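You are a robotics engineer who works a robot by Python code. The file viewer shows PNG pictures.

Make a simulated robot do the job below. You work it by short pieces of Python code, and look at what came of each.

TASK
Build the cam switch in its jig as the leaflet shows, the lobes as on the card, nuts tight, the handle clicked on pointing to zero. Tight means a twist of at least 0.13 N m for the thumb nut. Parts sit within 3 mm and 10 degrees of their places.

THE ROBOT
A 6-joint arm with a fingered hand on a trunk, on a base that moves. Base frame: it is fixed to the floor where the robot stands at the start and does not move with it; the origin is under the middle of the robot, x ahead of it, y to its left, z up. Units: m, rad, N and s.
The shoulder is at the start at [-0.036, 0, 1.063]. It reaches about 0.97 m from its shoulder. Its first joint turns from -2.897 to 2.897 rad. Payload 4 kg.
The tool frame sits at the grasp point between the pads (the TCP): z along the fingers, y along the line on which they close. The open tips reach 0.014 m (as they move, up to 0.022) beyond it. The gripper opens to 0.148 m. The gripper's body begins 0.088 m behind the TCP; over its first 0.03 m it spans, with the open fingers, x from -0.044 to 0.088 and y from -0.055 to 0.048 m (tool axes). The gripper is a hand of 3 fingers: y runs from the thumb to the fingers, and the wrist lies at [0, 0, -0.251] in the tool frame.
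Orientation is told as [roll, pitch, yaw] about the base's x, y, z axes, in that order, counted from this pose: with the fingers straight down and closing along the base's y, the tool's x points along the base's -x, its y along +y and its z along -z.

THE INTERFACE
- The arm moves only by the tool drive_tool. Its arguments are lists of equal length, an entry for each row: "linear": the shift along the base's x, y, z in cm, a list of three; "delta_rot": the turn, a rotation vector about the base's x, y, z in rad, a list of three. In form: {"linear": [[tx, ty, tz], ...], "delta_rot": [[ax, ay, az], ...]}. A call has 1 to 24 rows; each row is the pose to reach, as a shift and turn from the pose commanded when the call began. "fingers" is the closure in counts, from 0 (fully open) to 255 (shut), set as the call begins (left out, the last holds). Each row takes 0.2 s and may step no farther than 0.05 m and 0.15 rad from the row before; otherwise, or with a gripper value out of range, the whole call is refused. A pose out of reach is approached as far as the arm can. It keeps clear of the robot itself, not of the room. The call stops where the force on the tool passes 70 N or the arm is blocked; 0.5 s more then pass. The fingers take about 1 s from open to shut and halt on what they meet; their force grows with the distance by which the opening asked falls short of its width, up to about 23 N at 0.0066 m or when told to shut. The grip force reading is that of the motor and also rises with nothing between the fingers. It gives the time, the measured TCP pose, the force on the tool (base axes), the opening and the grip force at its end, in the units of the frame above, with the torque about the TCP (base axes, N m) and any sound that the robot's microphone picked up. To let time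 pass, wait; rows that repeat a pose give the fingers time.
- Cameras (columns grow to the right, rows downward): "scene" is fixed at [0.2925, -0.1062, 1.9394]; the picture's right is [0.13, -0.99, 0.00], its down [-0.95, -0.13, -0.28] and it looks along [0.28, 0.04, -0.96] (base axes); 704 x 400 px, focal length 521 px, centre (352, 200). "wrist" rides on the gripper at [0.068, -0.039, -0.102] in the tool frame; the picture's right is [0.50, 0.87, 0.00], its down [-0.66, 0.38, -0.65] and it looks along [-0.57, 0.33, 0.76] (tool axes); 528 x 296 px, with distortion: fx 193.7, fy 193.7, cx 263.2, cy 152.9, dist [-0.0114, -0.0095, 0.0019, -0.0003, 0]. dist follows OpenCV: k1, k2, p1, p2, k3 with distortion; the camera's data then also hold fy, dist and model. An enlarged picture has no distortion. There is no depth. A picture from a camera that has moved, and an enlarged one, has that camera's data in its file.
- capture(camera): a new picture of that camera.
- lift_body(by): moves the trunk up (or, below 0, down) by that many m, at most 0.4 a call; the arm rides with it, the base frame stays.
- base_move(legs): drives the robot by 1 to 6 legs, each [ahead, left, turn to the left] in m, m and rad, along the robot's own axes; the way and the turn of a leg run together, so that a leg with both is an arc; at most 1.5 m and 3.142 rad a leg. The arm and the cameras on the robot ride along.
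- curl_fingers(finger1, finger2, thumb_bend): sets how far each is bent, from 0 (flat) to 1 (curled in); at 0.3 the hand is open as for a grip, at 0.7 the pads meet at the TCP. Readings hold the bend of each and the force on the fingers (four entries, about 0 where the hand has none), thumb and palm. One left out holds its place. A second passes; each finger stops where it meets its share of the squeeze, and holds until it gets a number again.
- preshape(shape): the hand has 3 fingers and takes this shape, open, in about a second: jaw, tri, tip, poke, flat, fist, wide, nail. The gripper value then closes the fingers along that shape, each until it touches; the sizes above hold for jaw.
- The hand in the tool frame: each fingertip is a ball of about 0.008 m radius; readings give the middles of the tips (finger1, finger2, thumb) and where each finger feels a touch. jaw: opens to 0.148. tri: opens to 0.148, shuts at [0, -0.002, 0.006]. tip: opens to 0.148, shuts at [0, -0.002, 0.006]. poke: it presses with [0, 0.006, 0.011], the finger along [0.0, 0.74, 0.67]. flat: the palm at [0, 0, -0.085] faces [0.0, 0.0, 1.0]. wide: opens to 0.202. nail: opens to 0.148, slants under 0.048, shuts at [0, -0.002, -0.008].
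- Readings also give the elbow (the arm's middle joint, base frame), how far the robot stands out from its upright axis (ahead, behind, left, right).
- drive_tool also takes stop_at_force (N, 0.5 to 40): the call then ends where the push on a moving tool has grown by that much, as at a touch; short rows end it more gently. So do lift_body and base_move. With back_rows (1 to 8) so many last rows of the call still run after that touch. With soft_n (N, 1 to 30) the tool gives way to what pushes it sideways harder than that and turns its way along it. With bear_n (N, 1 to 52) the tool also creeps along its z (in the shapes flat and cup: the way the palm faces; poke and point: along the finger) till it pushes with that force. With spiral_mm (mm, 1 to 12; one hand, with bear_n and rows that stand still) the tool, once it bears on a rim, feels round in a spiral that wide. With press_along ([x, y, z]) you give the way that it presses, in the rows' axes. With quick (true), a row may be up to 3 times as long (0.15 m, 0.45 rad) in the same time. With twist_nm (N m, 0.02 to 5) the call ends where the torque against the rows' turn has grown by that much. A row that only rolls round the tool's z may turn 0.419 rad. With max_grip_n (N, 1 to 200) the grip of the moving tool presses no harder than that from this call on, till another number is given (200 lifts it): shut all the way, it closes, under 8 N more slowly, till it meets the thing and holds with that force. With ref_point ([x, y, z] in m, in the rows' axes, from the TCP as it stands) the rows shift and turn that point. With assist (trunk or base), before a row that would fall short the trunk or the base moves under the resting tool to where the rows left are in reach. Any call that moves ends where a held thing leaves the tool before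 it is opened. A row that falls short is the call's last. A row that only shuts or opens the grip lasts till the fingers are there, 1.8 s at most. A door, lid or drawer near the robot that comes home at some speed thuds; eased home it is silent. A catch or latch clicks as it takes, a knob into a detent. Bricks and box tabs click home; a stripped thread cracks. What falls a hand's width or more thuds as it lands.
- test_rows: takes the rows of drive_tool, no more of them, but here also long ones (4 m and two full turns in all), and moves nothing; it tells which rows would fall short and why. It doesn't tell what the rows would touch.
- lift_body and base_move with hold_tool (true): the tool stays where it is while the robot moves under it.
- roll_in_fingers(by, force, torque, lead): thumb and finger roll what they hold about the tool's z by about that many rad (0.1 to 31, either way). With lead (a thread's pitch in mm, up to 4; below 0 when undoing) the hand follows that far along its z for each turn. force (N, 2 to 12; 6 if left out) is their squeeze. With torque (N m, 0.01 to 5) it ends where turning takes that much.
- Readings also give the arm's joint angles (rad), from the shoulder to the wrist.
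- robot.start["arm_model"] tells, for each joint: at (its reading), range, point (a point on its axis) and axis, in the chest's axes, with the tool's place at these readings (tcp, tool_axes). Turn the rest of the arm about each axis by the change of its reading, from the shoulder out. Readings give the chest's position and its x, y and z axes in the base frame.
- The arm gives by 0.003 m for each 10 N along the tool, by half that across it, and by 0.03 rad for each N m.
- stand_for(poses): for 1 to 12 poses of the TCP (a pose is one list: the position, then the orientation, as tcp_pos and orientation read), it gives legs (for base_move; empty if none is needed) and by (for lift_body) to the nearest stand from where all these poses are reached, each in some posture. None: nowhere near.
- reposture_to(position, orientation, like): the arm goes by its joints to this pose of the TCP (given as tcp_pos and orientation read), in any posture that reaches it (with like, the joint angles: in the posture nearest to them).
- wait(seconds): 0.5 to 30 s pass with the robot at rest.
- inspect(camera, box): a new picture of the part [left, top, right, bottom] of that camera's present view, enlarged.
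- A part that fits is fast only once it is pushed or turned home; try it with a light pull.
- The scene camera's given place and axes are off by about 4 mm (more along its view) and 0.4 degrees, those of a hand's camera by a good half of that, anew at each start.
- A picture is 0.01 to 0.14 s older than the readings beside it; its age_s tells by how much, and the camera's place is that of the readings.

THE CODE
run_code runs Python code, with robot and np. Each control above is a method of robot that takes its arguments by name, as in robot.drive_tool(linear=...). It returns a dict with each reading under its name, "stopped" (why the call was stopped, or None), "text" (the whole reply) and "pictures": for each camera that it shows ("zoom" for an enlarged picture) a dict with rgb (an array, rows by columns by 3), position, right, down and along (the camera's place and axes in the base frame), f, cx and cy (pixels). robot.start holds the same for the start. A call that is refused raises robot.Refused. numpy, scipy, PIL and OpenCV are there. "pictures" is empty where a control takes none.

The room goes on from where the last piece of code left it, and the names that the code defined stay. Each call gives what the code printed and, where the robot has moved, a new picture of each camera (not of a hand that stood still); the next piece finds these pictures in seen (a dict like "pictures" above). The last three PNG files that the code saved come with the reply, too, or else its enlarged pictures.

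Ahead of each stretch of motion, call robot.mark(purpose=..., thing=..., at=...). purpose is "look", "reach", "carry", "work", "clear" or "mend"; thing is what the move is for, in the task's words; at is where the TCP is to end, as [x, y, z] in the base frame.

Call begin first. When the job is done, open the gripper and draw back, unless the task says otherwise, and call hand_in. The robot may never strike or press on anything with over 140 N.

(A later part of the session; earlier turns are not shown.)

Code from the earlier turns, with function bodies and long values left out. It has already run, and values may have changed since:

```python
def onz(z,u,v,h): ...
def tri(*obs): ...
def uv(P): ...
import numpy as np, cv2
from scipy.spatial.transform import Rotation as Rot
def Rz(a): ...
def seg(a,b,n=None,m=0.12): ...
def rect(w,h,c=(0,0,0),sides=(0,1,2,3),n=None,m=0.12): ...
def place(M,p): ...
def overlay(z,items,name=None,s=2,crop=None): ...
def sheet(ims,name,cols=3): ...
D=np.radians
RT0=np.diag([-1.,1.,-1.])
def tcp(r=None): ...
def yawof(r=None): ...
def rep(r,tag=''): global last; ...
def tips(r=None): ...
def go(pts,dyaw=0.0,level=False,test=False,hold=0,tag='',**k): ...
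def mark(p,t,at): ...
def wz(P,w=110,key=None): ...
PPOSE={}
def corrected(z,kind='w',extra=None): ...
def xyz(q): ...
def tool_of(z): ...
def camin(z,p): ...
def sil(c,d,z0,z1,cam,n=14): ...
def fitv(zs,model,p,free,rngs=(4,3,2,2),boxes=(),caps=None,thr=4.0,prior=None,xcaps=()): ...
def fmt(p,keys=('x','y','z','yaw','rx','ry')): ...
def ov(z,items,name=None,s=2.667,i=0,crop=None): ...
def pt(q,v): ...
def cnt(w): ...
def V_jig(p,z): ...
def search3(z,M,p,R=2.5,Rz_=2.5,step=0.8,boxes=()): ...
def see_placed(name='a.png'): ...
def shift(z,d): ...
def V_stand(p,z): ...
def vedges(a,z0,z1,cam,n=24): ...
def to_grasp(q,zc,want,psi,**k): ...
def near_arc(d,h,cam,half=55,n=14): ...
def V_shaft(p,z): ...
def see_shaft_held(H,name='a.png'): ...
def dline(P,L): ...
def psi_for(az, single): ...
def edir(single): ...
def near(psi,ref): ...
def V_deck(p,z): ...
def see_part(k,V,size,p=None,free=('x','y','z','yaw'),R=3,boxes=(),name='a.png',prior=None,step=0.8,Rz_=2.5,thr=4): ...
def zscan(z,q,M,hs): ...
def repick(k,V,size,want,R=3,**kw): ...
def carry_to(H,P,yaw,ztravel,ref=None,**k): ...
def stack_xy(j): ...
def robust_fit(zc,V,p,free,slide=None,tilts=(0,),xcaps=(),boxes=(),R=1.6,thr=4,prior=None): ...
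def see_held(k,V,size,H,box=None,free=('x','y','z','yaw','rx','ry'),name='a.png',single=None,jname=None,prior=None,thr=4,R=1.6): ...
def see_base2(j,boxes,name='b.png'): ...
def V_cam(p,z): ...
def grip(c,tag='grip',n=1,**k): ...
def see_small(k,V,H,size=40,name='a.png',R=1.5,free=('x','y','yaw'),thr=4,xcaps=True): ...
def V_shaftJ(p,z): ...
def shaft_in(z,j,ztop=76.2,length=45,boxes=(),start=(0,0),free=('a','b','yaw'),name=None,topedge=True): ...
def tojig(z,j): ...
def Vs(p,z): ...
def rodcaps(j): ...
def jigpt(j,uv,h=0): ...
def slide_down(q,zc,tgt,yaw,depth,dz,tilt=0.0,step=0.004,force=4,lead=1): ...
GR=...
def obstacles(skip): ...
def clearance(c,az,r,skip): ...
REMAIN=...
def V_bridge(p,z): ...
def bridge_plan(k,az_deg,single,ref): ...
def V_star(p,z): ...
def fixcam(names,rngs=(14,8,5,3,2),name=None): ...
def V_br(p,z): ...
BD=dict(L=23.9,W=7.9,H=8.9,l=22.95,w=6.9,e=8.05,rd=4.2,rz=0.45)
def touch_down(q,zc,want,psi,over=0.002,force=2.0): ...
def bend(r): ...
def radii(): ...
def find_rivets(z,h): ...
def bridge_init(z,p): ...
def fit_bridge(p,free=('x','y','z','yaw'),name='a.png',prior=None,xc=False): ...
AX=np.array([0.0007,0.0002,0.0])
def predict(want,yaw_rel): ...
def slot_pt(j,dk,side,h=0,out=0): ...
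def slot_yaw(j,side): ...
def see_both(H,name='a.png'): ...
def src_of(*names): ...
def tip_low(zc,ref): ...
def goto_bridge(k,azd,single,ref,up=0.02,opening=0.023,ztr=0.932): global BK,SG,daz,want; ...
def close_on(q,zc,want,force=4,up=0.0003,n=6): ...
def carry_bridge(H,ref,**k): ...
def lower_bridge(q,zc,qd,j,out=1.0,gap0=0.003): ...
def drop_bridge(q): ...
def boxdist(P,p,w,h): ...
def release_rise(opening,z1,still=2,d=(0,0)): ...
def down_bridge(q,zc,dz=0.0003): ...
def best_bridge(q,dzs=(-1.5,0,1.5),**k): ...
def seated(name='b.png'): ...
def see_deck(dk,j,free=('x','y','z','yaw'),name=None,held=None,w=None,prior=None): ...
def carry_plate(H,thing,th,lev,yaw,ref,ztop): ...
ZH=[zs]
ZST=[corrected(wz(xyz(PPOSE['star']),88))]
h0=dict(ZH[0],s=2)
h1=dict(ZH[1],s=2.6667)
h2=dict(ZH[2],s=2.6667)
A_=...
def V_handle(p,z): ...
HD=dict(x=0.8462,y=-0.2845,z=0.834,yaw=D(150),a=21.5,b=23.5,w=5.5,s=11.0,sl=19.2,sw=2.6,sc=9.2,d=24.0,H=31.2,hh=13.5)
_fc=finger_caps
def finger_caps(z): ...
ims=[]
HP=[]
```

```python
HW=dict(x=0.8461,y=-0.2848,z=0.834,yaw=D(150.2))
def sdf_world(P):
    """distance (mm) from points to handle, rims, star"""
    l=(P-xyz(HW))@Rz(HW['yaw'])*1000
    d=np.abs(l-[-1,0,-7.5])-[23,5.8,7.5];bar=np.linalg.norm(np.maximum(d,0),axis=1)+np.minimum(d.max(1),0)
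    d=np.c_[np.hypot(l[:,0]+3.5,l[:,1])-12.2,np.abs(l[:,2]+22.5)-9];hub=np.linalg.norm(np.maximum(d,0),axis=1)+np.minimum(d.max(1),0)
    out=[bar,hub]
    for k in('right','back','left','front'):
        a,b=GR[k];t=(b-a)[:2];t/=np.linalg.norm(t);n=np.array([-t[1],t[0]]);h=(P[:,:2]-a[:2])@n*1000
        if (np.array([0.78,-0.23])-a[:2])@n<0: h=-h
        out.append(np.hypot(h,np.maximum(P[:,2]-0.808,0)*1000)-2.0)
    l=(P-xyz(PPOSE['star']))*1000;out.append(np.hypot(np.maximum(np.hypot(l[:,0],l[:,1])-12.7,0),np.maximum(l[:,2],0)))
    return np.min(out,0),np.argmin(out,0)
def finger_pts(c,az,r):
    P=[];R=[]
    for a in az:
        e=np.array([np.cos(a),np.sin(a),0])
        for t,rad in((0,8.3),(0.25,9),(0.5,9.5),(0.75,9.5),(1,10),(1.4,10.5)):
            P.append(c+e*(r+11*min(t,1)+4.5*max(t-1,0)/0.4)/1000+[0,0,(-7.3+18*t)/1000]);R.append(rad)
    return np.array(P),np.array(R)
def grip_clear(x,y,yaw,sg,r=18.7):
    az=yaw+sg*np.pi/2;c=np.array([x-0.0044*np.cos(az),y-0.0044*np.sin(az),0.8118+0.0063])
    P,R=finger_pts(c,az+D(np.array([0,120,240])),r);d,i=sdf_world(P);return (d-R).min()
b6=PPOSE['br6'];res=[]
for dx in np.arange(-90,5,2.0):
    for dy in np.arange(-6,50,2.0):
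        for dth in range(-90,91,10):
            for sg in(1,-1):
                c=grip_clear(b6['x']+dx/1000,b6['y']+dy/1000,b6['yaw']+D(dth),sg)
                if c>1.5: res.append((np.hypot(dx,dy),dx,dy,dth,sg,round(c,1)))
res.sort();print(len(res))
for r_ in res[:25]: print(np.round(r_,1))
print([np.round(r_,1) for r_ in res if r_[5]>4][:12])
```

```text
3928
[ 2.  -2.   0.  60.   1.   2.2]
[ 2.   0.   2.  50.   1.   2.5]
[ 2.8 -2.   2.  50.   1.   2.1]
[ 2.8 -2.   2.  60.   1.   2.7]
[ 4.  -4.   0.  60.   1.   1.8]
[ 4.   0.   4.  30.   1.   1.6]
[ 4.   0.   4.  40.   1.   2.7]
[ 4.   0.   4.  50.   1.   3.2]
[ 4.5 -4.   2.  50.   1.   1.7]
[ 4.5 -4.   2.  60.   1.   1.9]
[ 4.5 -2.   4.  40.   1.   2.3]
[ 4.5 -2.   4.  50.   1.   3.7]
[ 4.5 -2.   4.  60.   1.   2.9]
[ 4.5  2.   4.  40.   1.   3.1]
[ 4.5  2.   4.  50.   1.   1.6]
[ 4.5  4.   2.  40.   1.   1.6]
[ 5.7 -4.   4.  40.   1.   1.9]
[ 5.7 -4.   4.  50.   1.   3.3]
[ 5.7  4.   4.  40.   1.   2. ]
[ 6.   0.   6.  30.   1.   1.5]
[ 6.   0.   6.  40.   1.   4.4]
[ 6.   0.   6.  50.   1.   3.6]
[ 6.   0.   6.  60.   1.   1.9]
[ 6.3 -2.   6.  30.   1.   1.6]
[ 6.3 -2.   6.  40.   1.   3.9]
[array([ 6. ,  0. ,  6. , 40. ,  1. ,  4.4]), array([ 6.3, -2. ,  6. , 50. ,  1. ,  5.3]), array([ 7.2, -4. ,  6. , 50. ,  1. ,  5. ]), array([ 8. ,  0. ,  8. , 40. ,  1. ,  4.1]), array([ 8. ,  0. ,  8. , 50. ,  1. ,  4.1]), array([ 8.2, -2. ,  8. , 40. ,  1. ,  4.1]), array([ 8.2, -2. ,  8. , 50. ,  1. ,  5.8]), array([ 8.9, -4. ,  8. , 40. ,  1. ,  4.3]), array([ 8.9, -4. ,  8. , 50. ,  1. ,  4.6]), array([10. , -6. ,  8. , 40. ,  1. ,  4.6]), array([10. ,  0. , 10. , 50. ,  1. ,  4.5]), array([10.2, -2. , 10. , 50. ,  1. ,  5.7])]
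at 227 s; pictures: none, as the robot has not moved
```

```python
BK='br6';SG='thumb';daz=np.pi/2
def press_pose(p,th=0.0,s=0.0):
    """bridge pose after sliding s along its axis and turning th about its front rivet; hand centre over it"""
    piv=pt(p,(8+s,0,0));y=p['yaw']+th;c=piv-0.008*np.array([np.cos(y),np.sin(y),0]);az=y+np.pi/2
    return c,y,c+0.00475*np.array([np.cos(az),np.sin(az),0])
for t in np.linspace(0,1,6):
    c,y,hc=press_pose(b6,D(50)*t,3*min(1,3*t));hc[2]=0.8125+0.0153
    P,R=finger_pts(hc,y+np.pi/2+D(np.array([0,120,240])),9.5);d,i=sdf_world(P);k=np.argmin(d-R);print(round(t,1),round((d-R)[k],1),i[k],'handle',round((d-R)[i<2].min(),1),'grip',round(grip_clear(c[0],c[1],y,1),1))
c,y,hc=press_pose(b6);hc[2]=0.8125+0.0153+0.016;P,R=finger_pts(hc,y+np.pi/2+D(np.array([0,120,240])),17);print((sdf_world(P)[0]-R).min())
psi=near(psi_for(y+daz,SG),D(-24));T=hc-Rz(psi)@RT0@AX;print(T,np.degrees(psi))
mark('reach','contact bridge',T-[0,0,0.016])
p0=tcp();go([[p0[0],p0[1],0.94],[T[0]-0.03,T[1]+0.015,0.915],T],dyaw=psi-yawof(),level=True,fingers=cnt(0.018),rad=0.03,yspan=(0.08,0.95),v=0.04,w=0.145)
q,zc=fit_bridge(PPOSE[BK],free=('x','y','z','yaw'))
z=corrected(wz(xyz(q)+[-0.005,0.01,0],190));overlay(z,[np.linspace(*GR['right'],150),np.linspace(*GR['back'],100),place(V_handle(dict(HD,hub=0),z),HW)[0]],'b.png',s=2.667)
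```

```text
0.0 4.8 2 handle 7.3 grip -8.2
0.2 5.6 2 handle 8.7 grip -4.4
0.4 6.8 2 handle 10.5 grip -0.3
0.6 8.2 2 handle 12.4 grip 2.2
0.8 10.0 2 handle 13.9 grip 4.4
1.0 11.5 3 handle 12.6 grip 5.6
9.565140761230726
[ 0.8735 -0.3351  0.8438] -23.659887353755344
 t=231.7 stop: None | tcp [0.8742, -0.3362, 0.8447] ori(deg) [  0.29   0.23 -23.38] F [-0.6, -0.5, -0.7] M [0.02, 0.01, -0.03] | w 0.0197 gf 0.0 ff [0.0, 0.0, 0.0, 0.1, 0.0, 0.1] J7 -1.468
   > joints allow a turn about the tool's z of: [4.363, -1.396]
bridge x=0.87353 y=-0.33050 z=0.81214 yaw=156.45d n=70/83 med=0.22 sd=[0.09 0.03 0.16 0.19] | tool [ 1.83  5.22 32.53] toward single -5.22 along 1.83
at 232 s; pictures: scene, wrist, a.png, b.png
```

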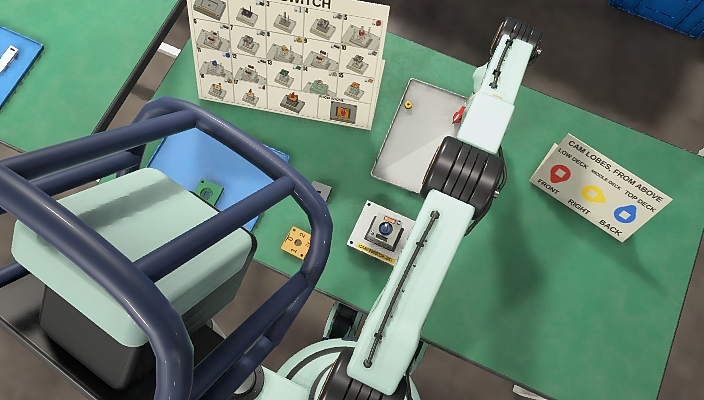

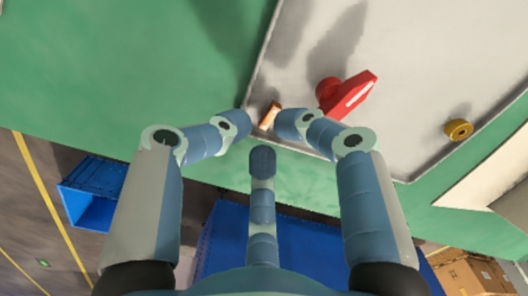

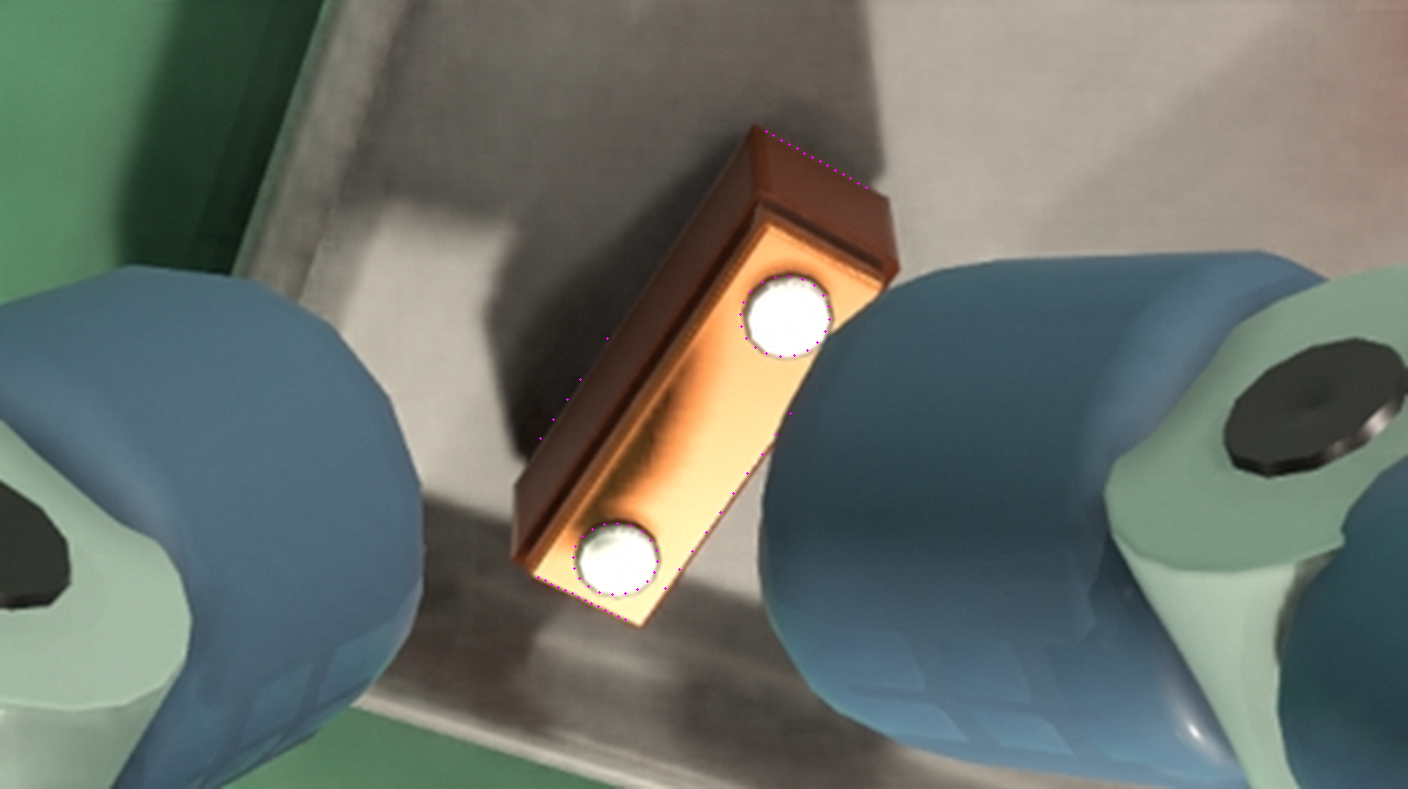

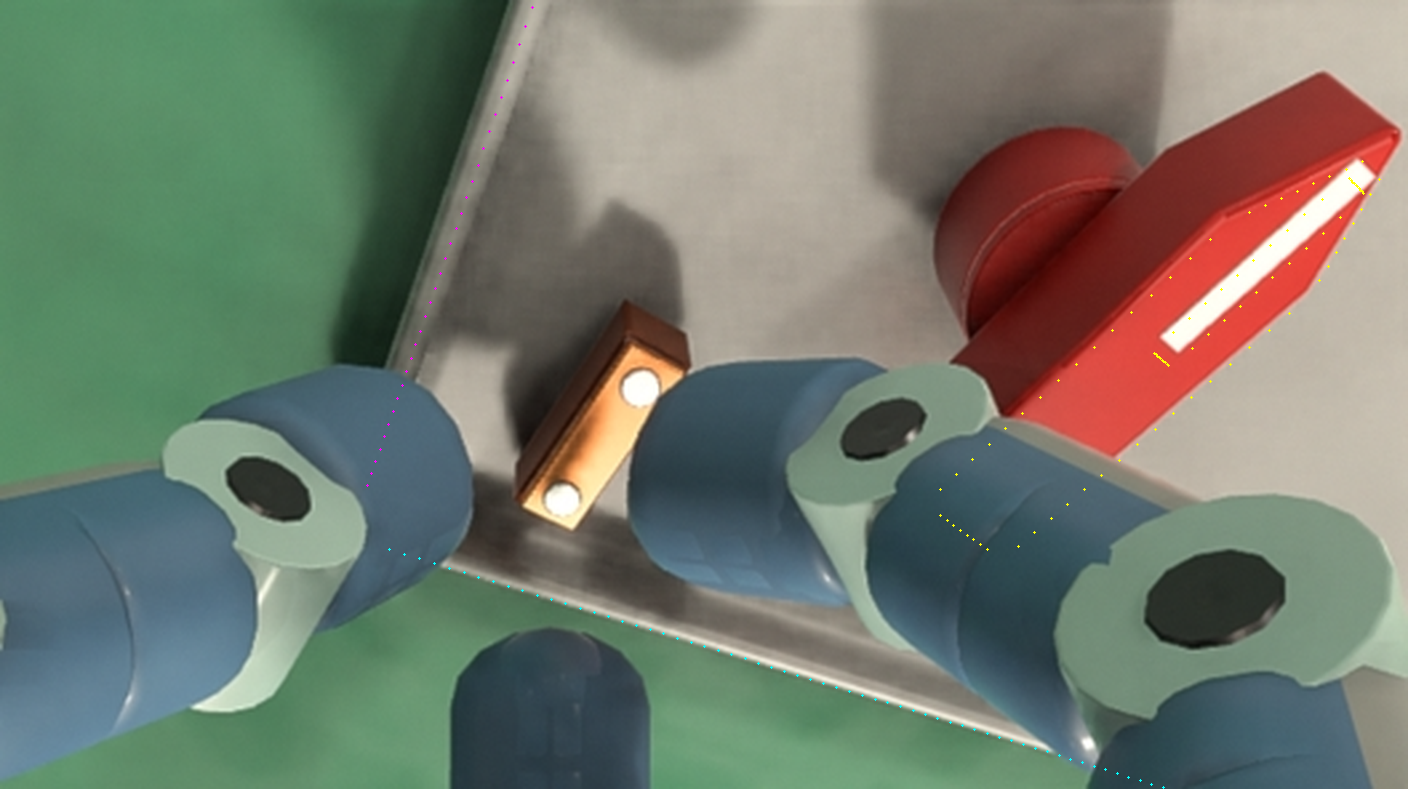

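```python
ZH.append(corrected(wz([0.846,-0.285,0.822],110)));Q6=dict(q)
want=-edir(SG)*0.00475+[0,0,0.016]
Rt,Ot=tool_of(zc);psi=near(psi_for(q['yaw']+daz,SG),yawof());Rn=Rz(psi)@RT0;rv=Rot.from_matrix(Rn@Rt.T).as_rotvec()
d=xyz(q)-Rn@(want+AX)-Ot;print(d*1000,np.degrees(rv))
zs=[d[2]*0.3,d[2]*0.55,d[2]+0.004]+list(np.arange(d[2]+0.002,d[2]-0.0031,-0.001))
rep(robot.drive_tool(linear=[[float(d[0]*100),float(d[1]*100),float(z*100)] for z in zs],delta_rot=[[float(a) for a in rv]]*len(zs),fingers=cnt(0.004),stop_at_force=2.0),'touch');print(tips(),radii())
z=corrected(wz(xyz(q),110));overlay(z,[place(V_br(q,z),q)[0]],'a.png',s=2.667)
```

```text
[ -1.0818   0.8684 -16.5031] [-0.2983 -0.2247 -0.2948]
touch t=233.8 stop: stopped in row 8: the force on the tool changed by as much as was asked; the commanded pose now lies on the row's line, as far along as the tool got | tcp [0.8725, -0.3326, 0.8293] ori(deg) [ -0.23  -0.17 -23.84] F [-0.6, -0.1, 2.3] M [0.0, 0.01, -0.03] | w 0.0031 gf 0.1 ff [1.4, 1.4, 0.0, 0.0, 0.0, 0.0] J7 -1.449
   > touch: [[0.0073, 0.0047, 0.0146], [-0.0059, 0.0053, 0.0154], -]
   > joints allow a turn about the tool's z of: [4.363, -1.571]
   > stopped in row 8: the force on the tool changed by as much as was asked; the commanded pose now lies on the row's line, as far along as the tool got
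[[  7.8   5.    5.5]
 [ -7.3   4.5   5.1]
 [ -0.6 -10.5   6.2]] [ 9.3  8.6 10.5]
at 234 s; pictures: scene, wrist, a.png
```

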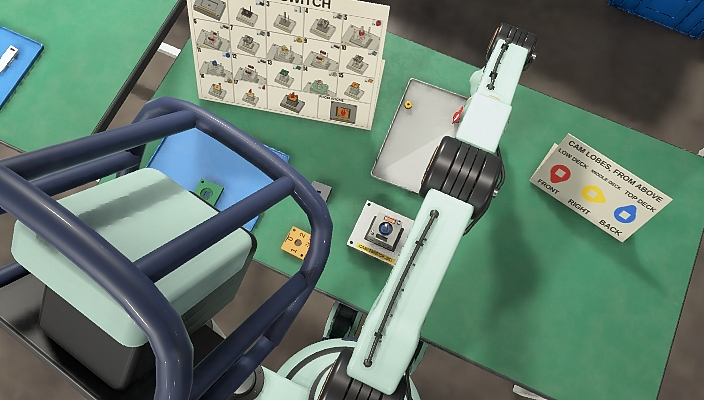

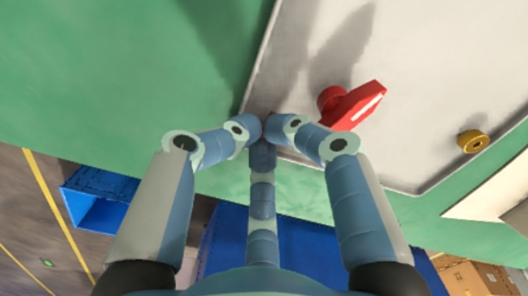

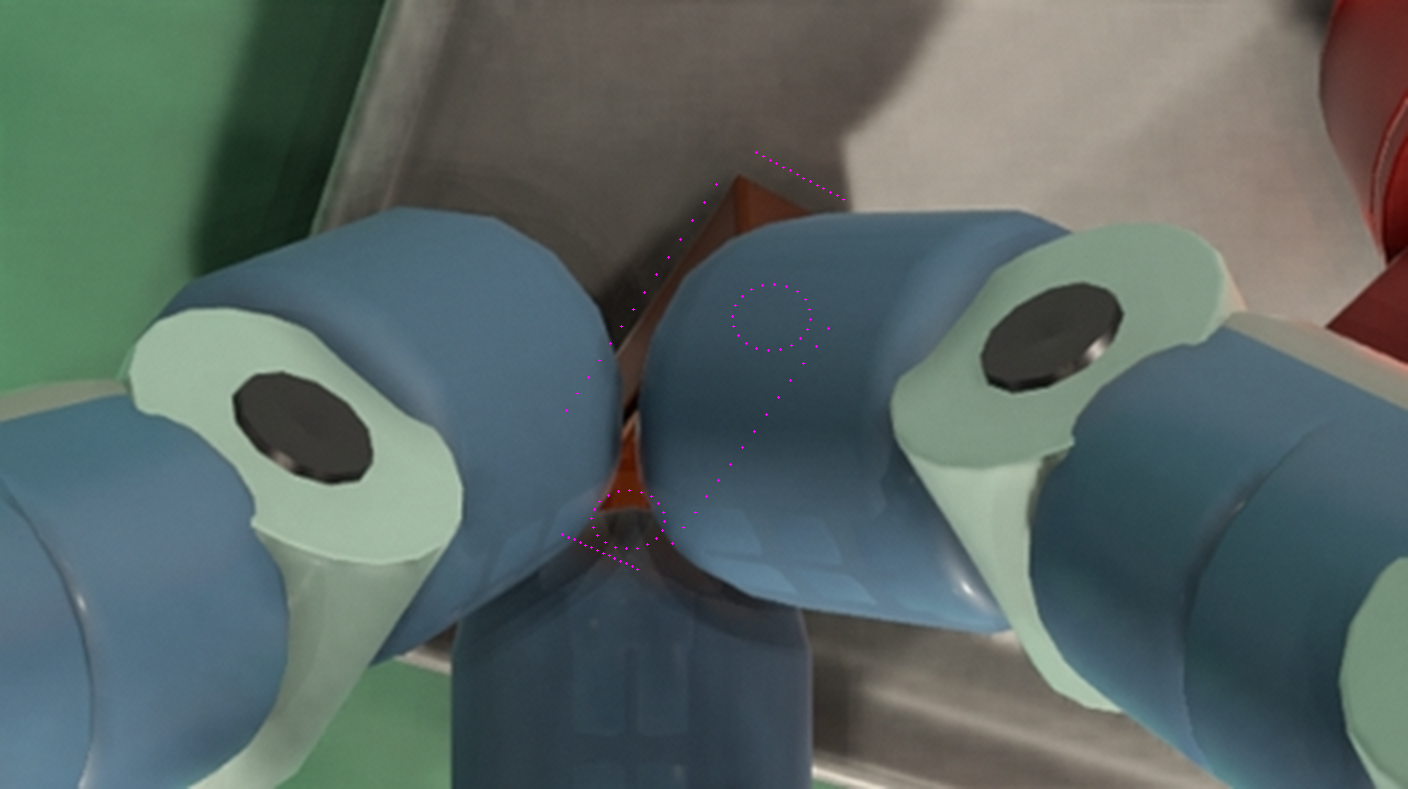

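```python
Rt,Ot=tool_of(z);cn=onz(dict(z,s=2.6667),738,175,Ot[2]-0.0153-0.010);print('corner in tool',Rt.T@(cn-Ot)*1000)
piv=Rt@np.array([0.0085,0.005,0.015]);e=np.array([np.cos(Q6['yaw']),np.sin(Q6['yaw']),0])
N=8;lin=[];rot=[]
for i in range(1,N+1):
    t=i/N;s=t*t*(3-2*t)*0.5+t*0.5;th=D(50)*s;d=e*0.003*min(1,2.5*t)+piv-Rz(th)@piv;lin.append([float(d[0]*100),float(d[1]*100),0.0]);rot.append([0,0,float(th)])
mark('work','contact bridge',tcp()+d)
rep(robot.drive_tool(linear=lin,delta_rot=rot,bear_n=2.5),'turn');print(tips(),radii())
c,y,hc=press_pose(Q6,D(50),3);q=dict(BD,x=c[0],y=c[1],z=c[2],yaw=y)
z=corrected(wz(xyz(q),110));overlay(z,[place(V_br(q,z),q)[0]],'a.png',s=2.667)
```

```text
corner in tool [12.332   0.1918 25.2952]
turn t=235.9 stop: None | tcp [0.8739, -0.3251, 0.829] ori(deg) [-0.11  0.   26.3 ] F [-0.8, -0.5, 2.6] M [0.01, 0.02, 0.0] | w 0.0032 gf 0.0 ff [2.7, 0.0, 0.1, 0.1, 0.0, 0.1] J7 -2.314
   > touch: [[0.007, 0.0047, 0.0143], -, -]
   > joints allow a turn about the tool's z of: [5.236, -0.698]
[[  8.1   4.9   6.4]
 [ -8.1   5.4   6. ]
 [ -0.6 -10.5   6.2]] [ 9.5  9.7 10.5]
at 236 s; pictures: scene, wrist, a.png
```

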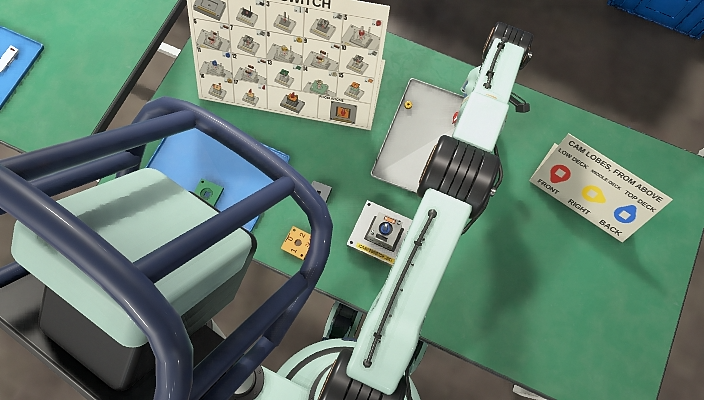

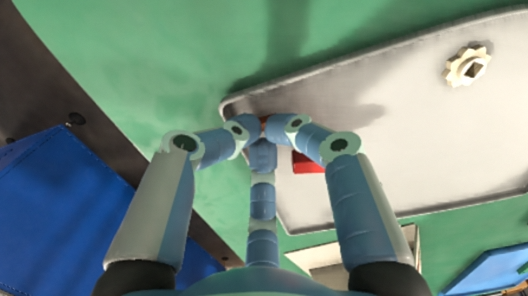

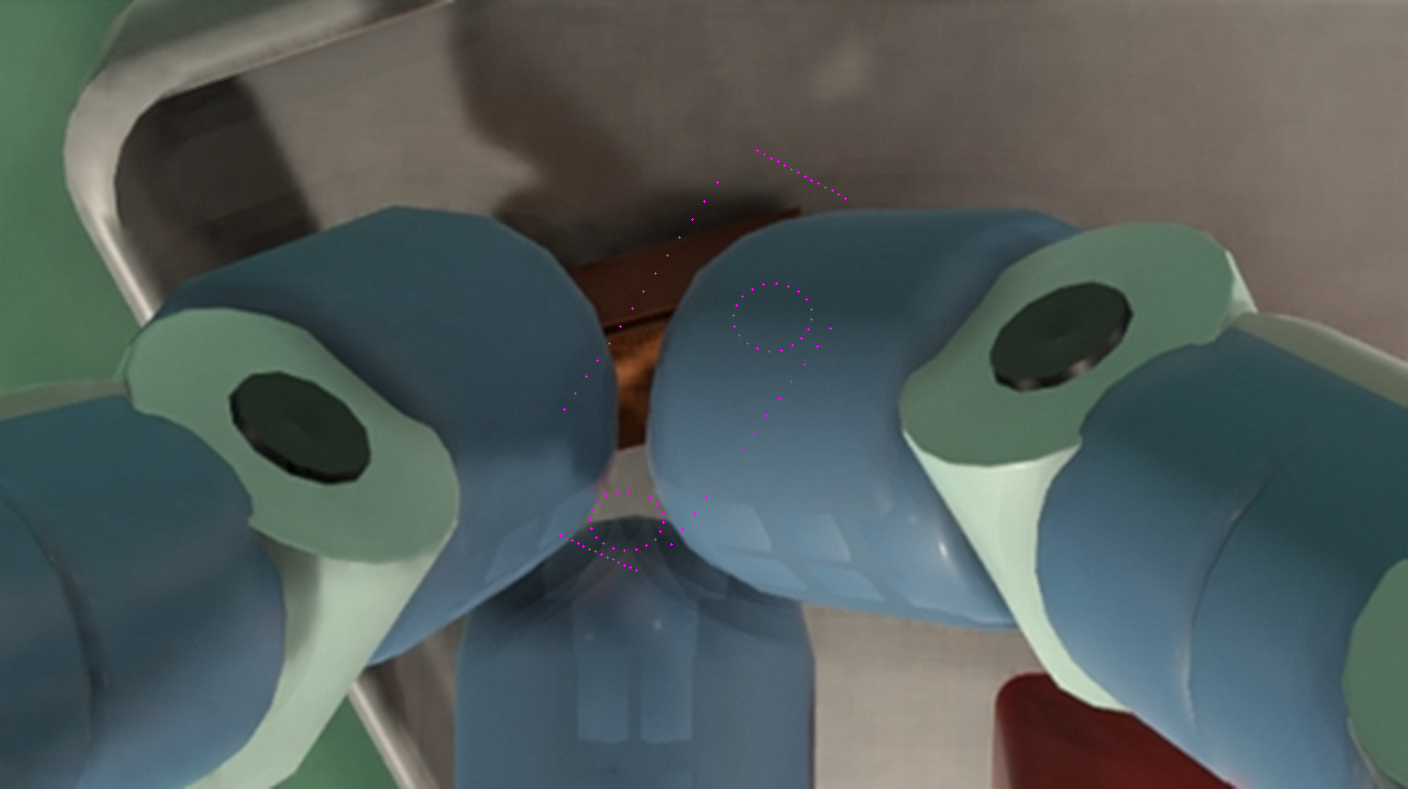

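```python
zz=dict(z,s=2.6667);Rt,Ot=tool_of(z);zf_=Ot[2]-0.0153-0.0100
a_,b_=onz(zz,570,270,zf_),onz(zz,800,208,zf_);y=np.arctan2(*(b_-a_)[[1,0]]);print(np.degrees(y),b_,zf_)
c=b_-0.01195*np.array([np.cos(y),np.sin(y),0])+0.00395*np.array([np.sin(y),-np.cos(y),0]);print('centre',c,Q6['x'],Q6['y'])
zw=corrected(wz([0.865,-0.32,0.812],230));overlay(zw,[np.linspace(*GR['right'],150),np.linspace(*GR['back'],100),place(V_handle(dict(HD,hub=0),zw),HW)[0]],'a.png',s=2.667)
qs,zs_=see_part('star',V_star,40,R=3,step=0.5,name='b.png')
```

```text
163.74536702352245 [ 0.8611 -0.326   0.8027] 0.8027327362181609
centre [ 0.8737 -0.3256  0.8027] 0.8735256302742165 -0.3304979324732816
star x=0.74312 y=-0.29131 z=0.81215 yaw=45.31d n=60/70 med=0.24 sd=[0.26 0.3  0.34 0.42] | d [-1.12  0.06  0.64] tool [102.71  88.07  15.54]
at 236 s; pictures: a.png, b.png
```

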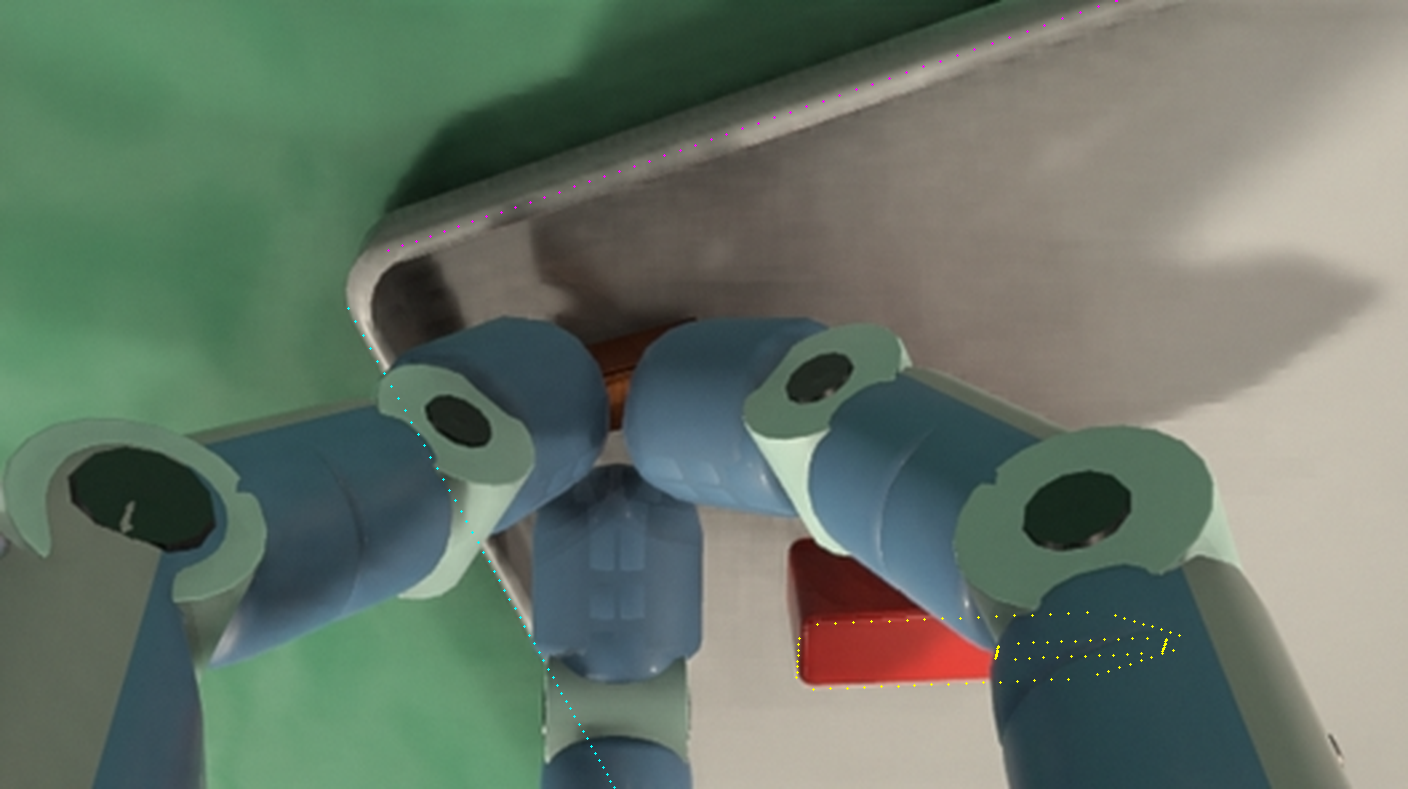

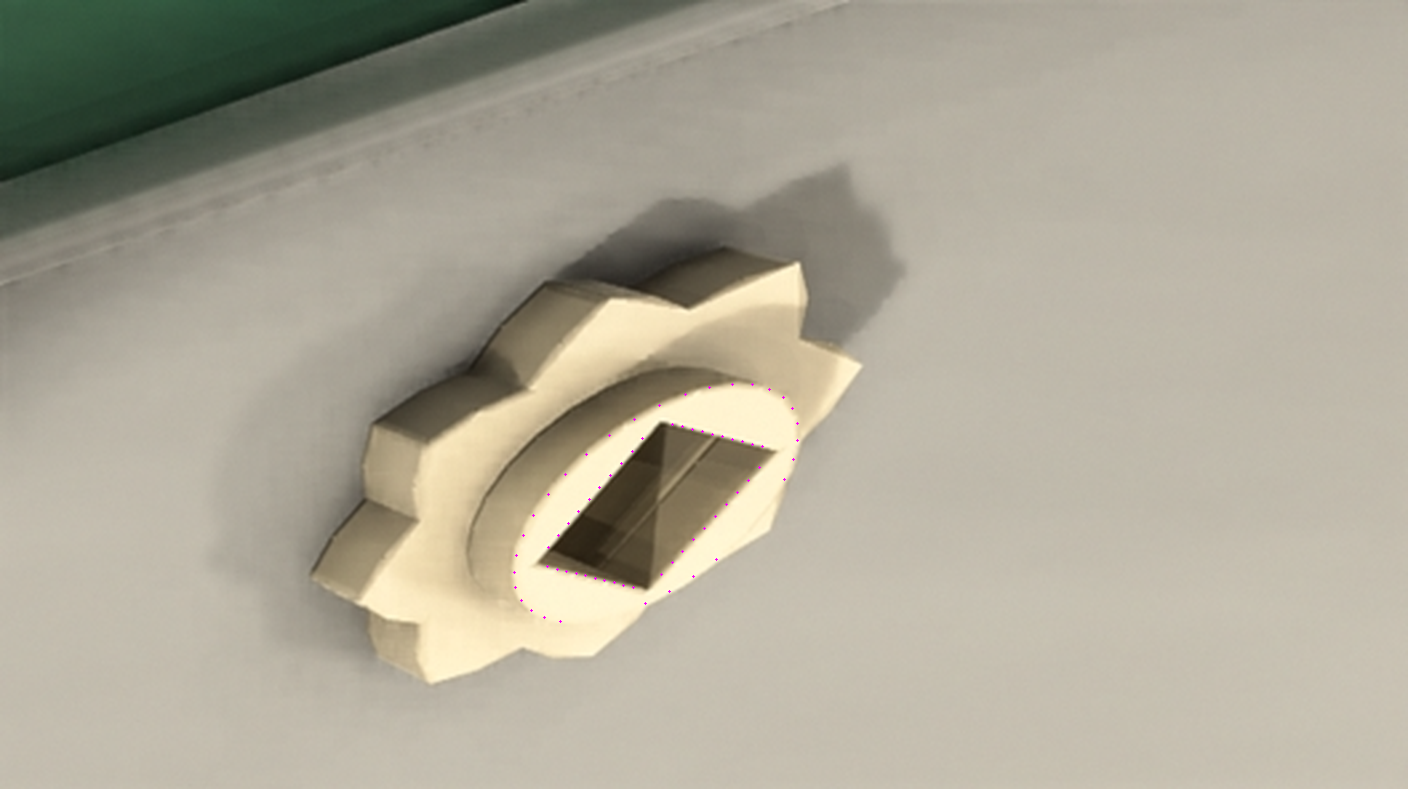

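```python
B6=dict(BD,x=c[0],y=c[1],z=0.8118,yaw=y)
def e2(a): return np.array([np.cos(a),np.sin(a),0])
def turned(p,th,piv=11):
    y=p['yaw']+th;c=pt(p,(piv,0,0))-piv/1000*e2(y);return dict(p,x=c[0],y=c[1],yaw=y)
for th in range(0,60,6):
    p=turned(B6,D(th));print(th,round(np.degrees(p['yaw'])),np.round(xyz(p)[:2],4),round(grip_clear(p['x'],p['y'],p['yaw'],1),1))
def hand_clear(hc,az,r,p):
    P,R=finger_pts(np.r_[hc[:2],0.8118+0.0068],az+D(np.array([0,120,240])),r);d,i=sdf_world(P);m=(d-R).reshape(3,-1).min(1)
    return np.round(m,1),np.round([boxdist(P[k*6],p,24,8)-8.3 for k in range(3)],1)
for azd in (276,286,296):
  for r in (18.7,):
    for al in(-6,-8):
        print(azd,r,al)
        for th,gap in((0,1.8),(12,0),(24,0),(36,0)):
            p=turned(B6,D(th));F=pt(p,(al,12.3+gap,0));hc=F-r/1000*e2(D(azd));print('    ',th,np.round(hc[:2],4),*hand_clear(hc,D(azd),r,p))
```

```text
0 164 [ 0.8737 -0.3256] -7.7
6 170 [ 0.874  -0.3244] -5.7
12 176 [ 0.8741 -0.3233] -3.2
18 182 [ 0.8741 -0.3221] -2.2
24 188 [ 0.874 -0.321] -0.9
30 194 [ 0.8738 -0.3199] 0.6
36 200 [ 0.8735 -0.3188] 2.1
42 206 [ 0.873  -0.3177] 3.8
48 212 [ 0.8725 -0.3167] 2.3
54 218 [ 0.8718 -0.3157] -0.8
276 18.7 -6
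     0 [ 0.8736 -0.3222] [1.5 3.2 3.7] [ 1.8  5.7 -0.5]
     12 [ 0.8772 -0.3174] [ 6.2  1.2 -0.4] [0.  6.7 0.6]
     24 [ 0.8797 -0.3138] [ 5.2 -0.  -4.4] [-0.   7.5  3.9]
     36 [ 0.8813 -0.3097] [ 4.6 -0.6 -8.7] [-0.   9.6  6.5]
276 18.7 -8
     0 [ 0.8755 -0.3227] [1.5 1.5 4.3] [ 1.8  5.7 -2.4]
     12 [ 0.8792 -0.3176] [ 4.8 -0.5 -0.9] [0.  7.5 0.2]
     24 [ 0.8817 -0.3135] [ 3.4 -1.8 -5.6] [0.  8.9 3.9]
     36 [ 0.8832 -0.309 ] [  3.   -2.1 -10.3] [ 0.  11.4  6.5]
286 18.7 -6
     0 [ 0.8704 -0.3228] [1.7 8.5 8.8] [1.8 6.  2.4]
     12 [ 0.874 -0.318] [6.2 6.3 4. ] [ 0.   7.3 -0.1]
     24 [ 0.8765 -0.3144] [4.8 5.  0.6] [-0.   6.7  1.1]
     36 [ 0.8781 -0.3103] [ 4.3  4.5 -2.9] [-0.   7.7  4.4]
286 18.7 -8
     0 [ 0.8723 -0.3234] [1.6 6.7 9.2] [1.8 6.  0.4]
     12 [ 0.876  -0.3182] [4.4 4.6 4.1] [ 0.   7.4 -1.7]
     24 [ 0.8785 -0.3141] [3.3 3.4 0.6] [0.  7.6 0.8]
     36 [ 0.88   -0.3097] [ 2.9  3.1 -4. ] [0.  9.3 4.4]
296 18.7 -6
     0 [ 0.8673 -0.324 ] [ 1.9  6.1 13.4] [1.8 5.3 4.6]
     12 [ 0.871  -0.3192] [5.8 7.  9.4] [0.  7.8 1.8]
     24 [ 0.8734 -0.3156] [4.5 8.1 5.6] [-0.   7.1 -0.2]
     36 [ 0.8751 -0.3115] [4.  8.7 1.7] [-0.   6.8  1.6]
296 18.7 -8
     0 [ 0.8692 -0.3245] [ 1.8  8.  13.3] [1.8 5.3 2.6]
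     12 [ 0.873  -0.3193] [4.1 8.8 9.4] [ 0.   7.8 -0.2]
     24 [ 0.8754 -0.3153] [2.9 8.8 5.5] [ 0.   7.3 -1.6]
     36 [ 0.877  -0.3108] [2.6 8.4 1.2] [0.  7.8 1.5]
at 236 s; pictures: none, as the robot has not moved
```

```python
AZ6=D(297);R6=18.7
F=pt(B6,(-7,12.3+2.0,0));hc=F-R6/1000*e2(AZ6);print(hc,hand_clear(hc,AZ6,R6,B6))
Rt,Ot=tool_of(zw);psi=near(psi_for(AZ6,SG),yawof());d=hc-Rz(psi)@RT0@AX-Ot
mark('mend','contact bridge',tcp()+[d[0],d[1],-0.009])
rv=[0,0,float(psi-yawof())]
rep(robot.drive_tool(linear=[[0,0,0.2],[float(d[0]*60),float(d[1]*60),0.25],[float(d[0]*100),float(d[1]*100),0.2]],delta_rot=[[0,0,0],rv,rv],fingers=cnt(0.021)));print(tips(),radii())
q,zc=fit_bridge(B6)
zw=corrected(wz([0.865,-0.32,0.812],230));overlay(zw,[np.linspace(*GR['right'],150),np.linspace(*GR['back'],100),place(V_handle(dict(HD,hub=0),zw),HW)[0]],'b.png',s=2.667)
```

```text
[ 0.8679 -0.3246  0.8118] (array([ 1.7,  6.4, 12.6]), array([2. , 4.9, 3.8]))
 t=237.1 stop: None | tcp [0.8687, -0.3251, 0.8302] ori(deg) [-0.11 -0.06 26.76] F [0.2, -0.1, 0.5] M [0.01, -0.03, 0.01] | w 0.0221 gf 0.2 ff [0.1, 0.1, 0.0, 0.0, 0.1, 0.0] J7 -2.325
   > joints allow a turn about the tool's z of: [5.236, -0.698]
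[[ 17.6  10.    6.4]
 [-15.8   8.6   6.2]
 [  0.3 -18.    6.6]] [20.2 18.  18. ]
bridge x=0.86947 y=-0.32667 z=0.81288 yaw=163.76d n=40/60 med=0.34 sd=[0.16 0.27 0.47 0.16] | tool [ 1.24 -1.08 17.84] toward single 1.08 along 1.24
at 237 s; pictures: scene, wrist, a.png, b.png
```

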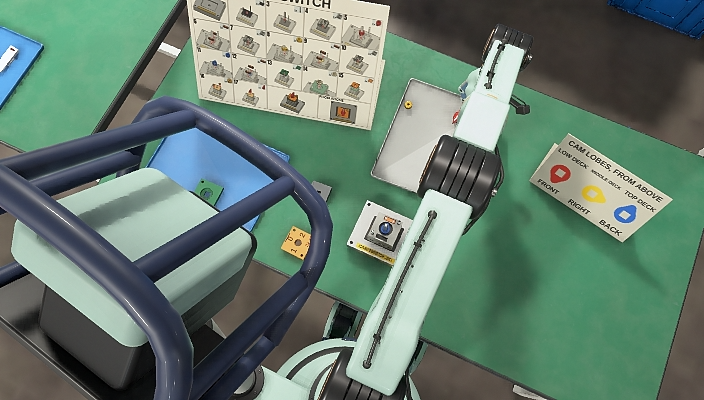

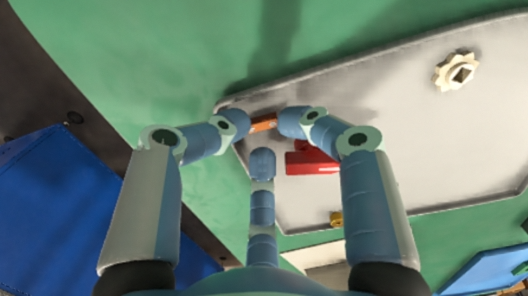

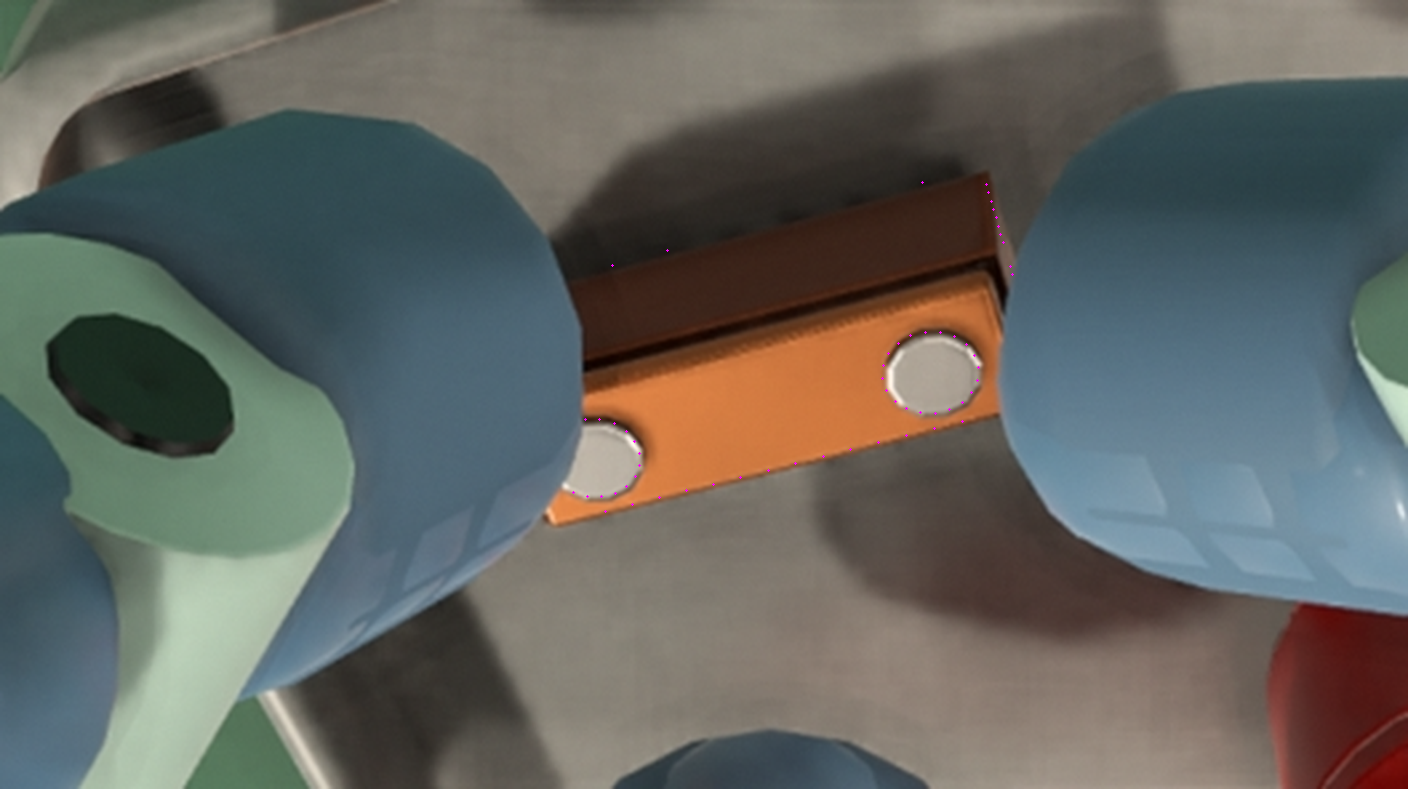

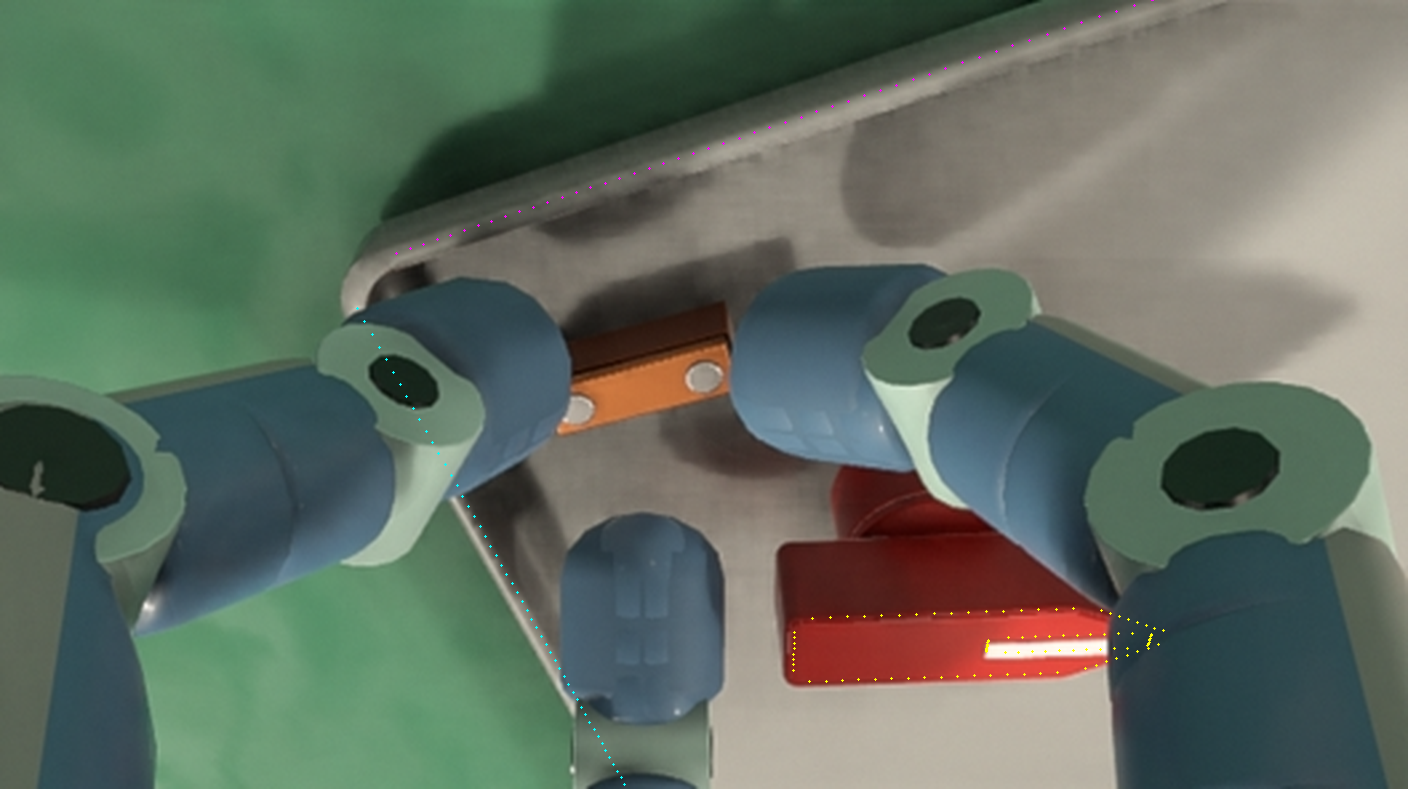

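```python
q,zc=fit_bridge(dict(q,z=0.8122),free=('x','y','yaw'),name=None);B6=dict(BD,x=q['x'],y=q['y'],z=0.8118,yaw=q['yaw'])
for th in range(0,60,6):
    p=turned(B6,D(th));print(th,round(np.degrees(p['yaw'])),np.round(xyz(p)[:2],4),round(grip_clear(p['x'],p['y'],p['yaw'],1),1),end=' | ');p=turned(B6,D(th),0);print(round(grip_clear(p['x'],p['y'],p['yaw'],1),1))
def sim(p,path,c=10.0,mu=0.6):
    """quasi-static push by the three tips; path = list of (hand centre, az, r)"""
    X=np.array([p['x']*1000,p['y']*1000,p['yaw']]);W=np.diag([1,1,1/c**2]);prev=None;mins=[]
    for (h0,a0,r0),(h1,a1,r1) in zip(path[:-1],path[1:]):
        for t in np.linspace(0,1,41):
            h=np.array(h0[:2])*(1-t)+np.array(h1[:2])*t;a=a0*(1-t)+a1*t;r=r0*(1-t)+r1*t
            F=np.array([h*1000+r*e2(a+D(k))[:2] for k in(0,120,240)]);dF=F-prev if prev is not None else 0*F;prev=F
            for it in range(4):
                for f,df in zip(F,dF):
                    R=Rz(X[2])[:2,:2];l=R.T@(f-X[:2]);cp=np.clip(l,[-12,-4],[12,4]);dd=l-cp;L=np.linalg.norm(dd)
                    if L>=8 or L<1e-6: continue
                    n=-R@dd/L;rr=R@cp;tt=np.array([-n[1],n[0]]);Jn=np.r_[n,rr[0]*n[1]-rr[1]*n[0]];Jt=np.r_[tt,rr[0]*tt[1]-rr[1]*tt[0]]
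                    A=np.array([[Jn@W@Jn,Jn@W@Jt],[Jt@W@Jn,Jt@W@Jt]]);lam=np.linalg.solve(A,[8-L,(df@tt) if it==0 else 0])
                    if lam[0]<0 or abs(lam[1])>mu*lam[0]: s=np.sign(lam[1])*mu;l0=(8-L)/(A[0,0]+s*A[0,1]);lam=np.array([l0,s*l0])
                    X=X+W@(Jn*lam[0]+Jt*lam[1])
            P,Rr=finger_pts(np.r_[h,0.8186],a+D(np.array([0,120,240])),r);mins.append((sdf_world(P)[0]-Rr).reshape(3,-1).min(1))
    return dict(p,x=X[0]/1000,y=X[1]/1000,yaw=X[2]),np.round(np.min(mins,0),1)
out=[]
for az0 in(277,287,297,307):
  for al in(-7,-9,-11):
    F=pt(B6,(al,14.1,0));h0=F-R6/1000*e2(D(az0));c0=hand_clear(h0,D(az0),R6,B6)
    if min(c0[0].min(),c0[1].min())<1.2: continue
    for az1 in(297,307):
      for dirn in(50,70,90,110):
        for L in(10,13,16):
            F1=F+L/1000*e2(D(dirn));h1=F1-R6/1000*e2(D(az1));p,m=sim(B6,[(h0,D(az0),R6),(h1,D(az1),R6)])
            out.append((round(grip_clear(p['x'],p['y'],p['yaw'],1),1),m.min(),az0,al,az1,dirn,L,round(np.degrees(p['yaw'])),round(p['x'],4),round(p['y'],4),m,c0))
out.sort(key=lambda o:-min(o[0],o[1]+1))
for o in out[:12]: print(*o)
```

```text
bridge x=0.86971 y=-0.32627 z=0.81220 yaw=163.78d n=38/59 med=0.41 sd=[0.03 0.02 0.18] | tool [ 0.85 -0.83 18.52] toward single 0.83 along 0.85
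0 164 [ 0.8697 -0.3263] -5.6 | -5.6
6 170 [ 0.87   -0.3251] -3.5 | -2.6
12 176 [ 0.8701 -0.324 ] -2.6 | -0.6
18 182 [ 0.8701 -0.3229] -1.4 | 0.3
24 188 [ 0.87   -0.3217] 0.1 | 0.8
30 194 [ 0.8698 -0.3206] 1.6 | 1.4
36 200 [ 0.8695 -0.3195] 3.3 | 2.1
42 206 [ 0.869  -0.3184] 1.8 | 3.0
48 212 [ 0.8685 -0.3174] -1.7 | 2.5
54 218 [ 0.8678 -0.3165] -4.9 | -0.8
at 237 s; pictures: 708_zoom.png
```

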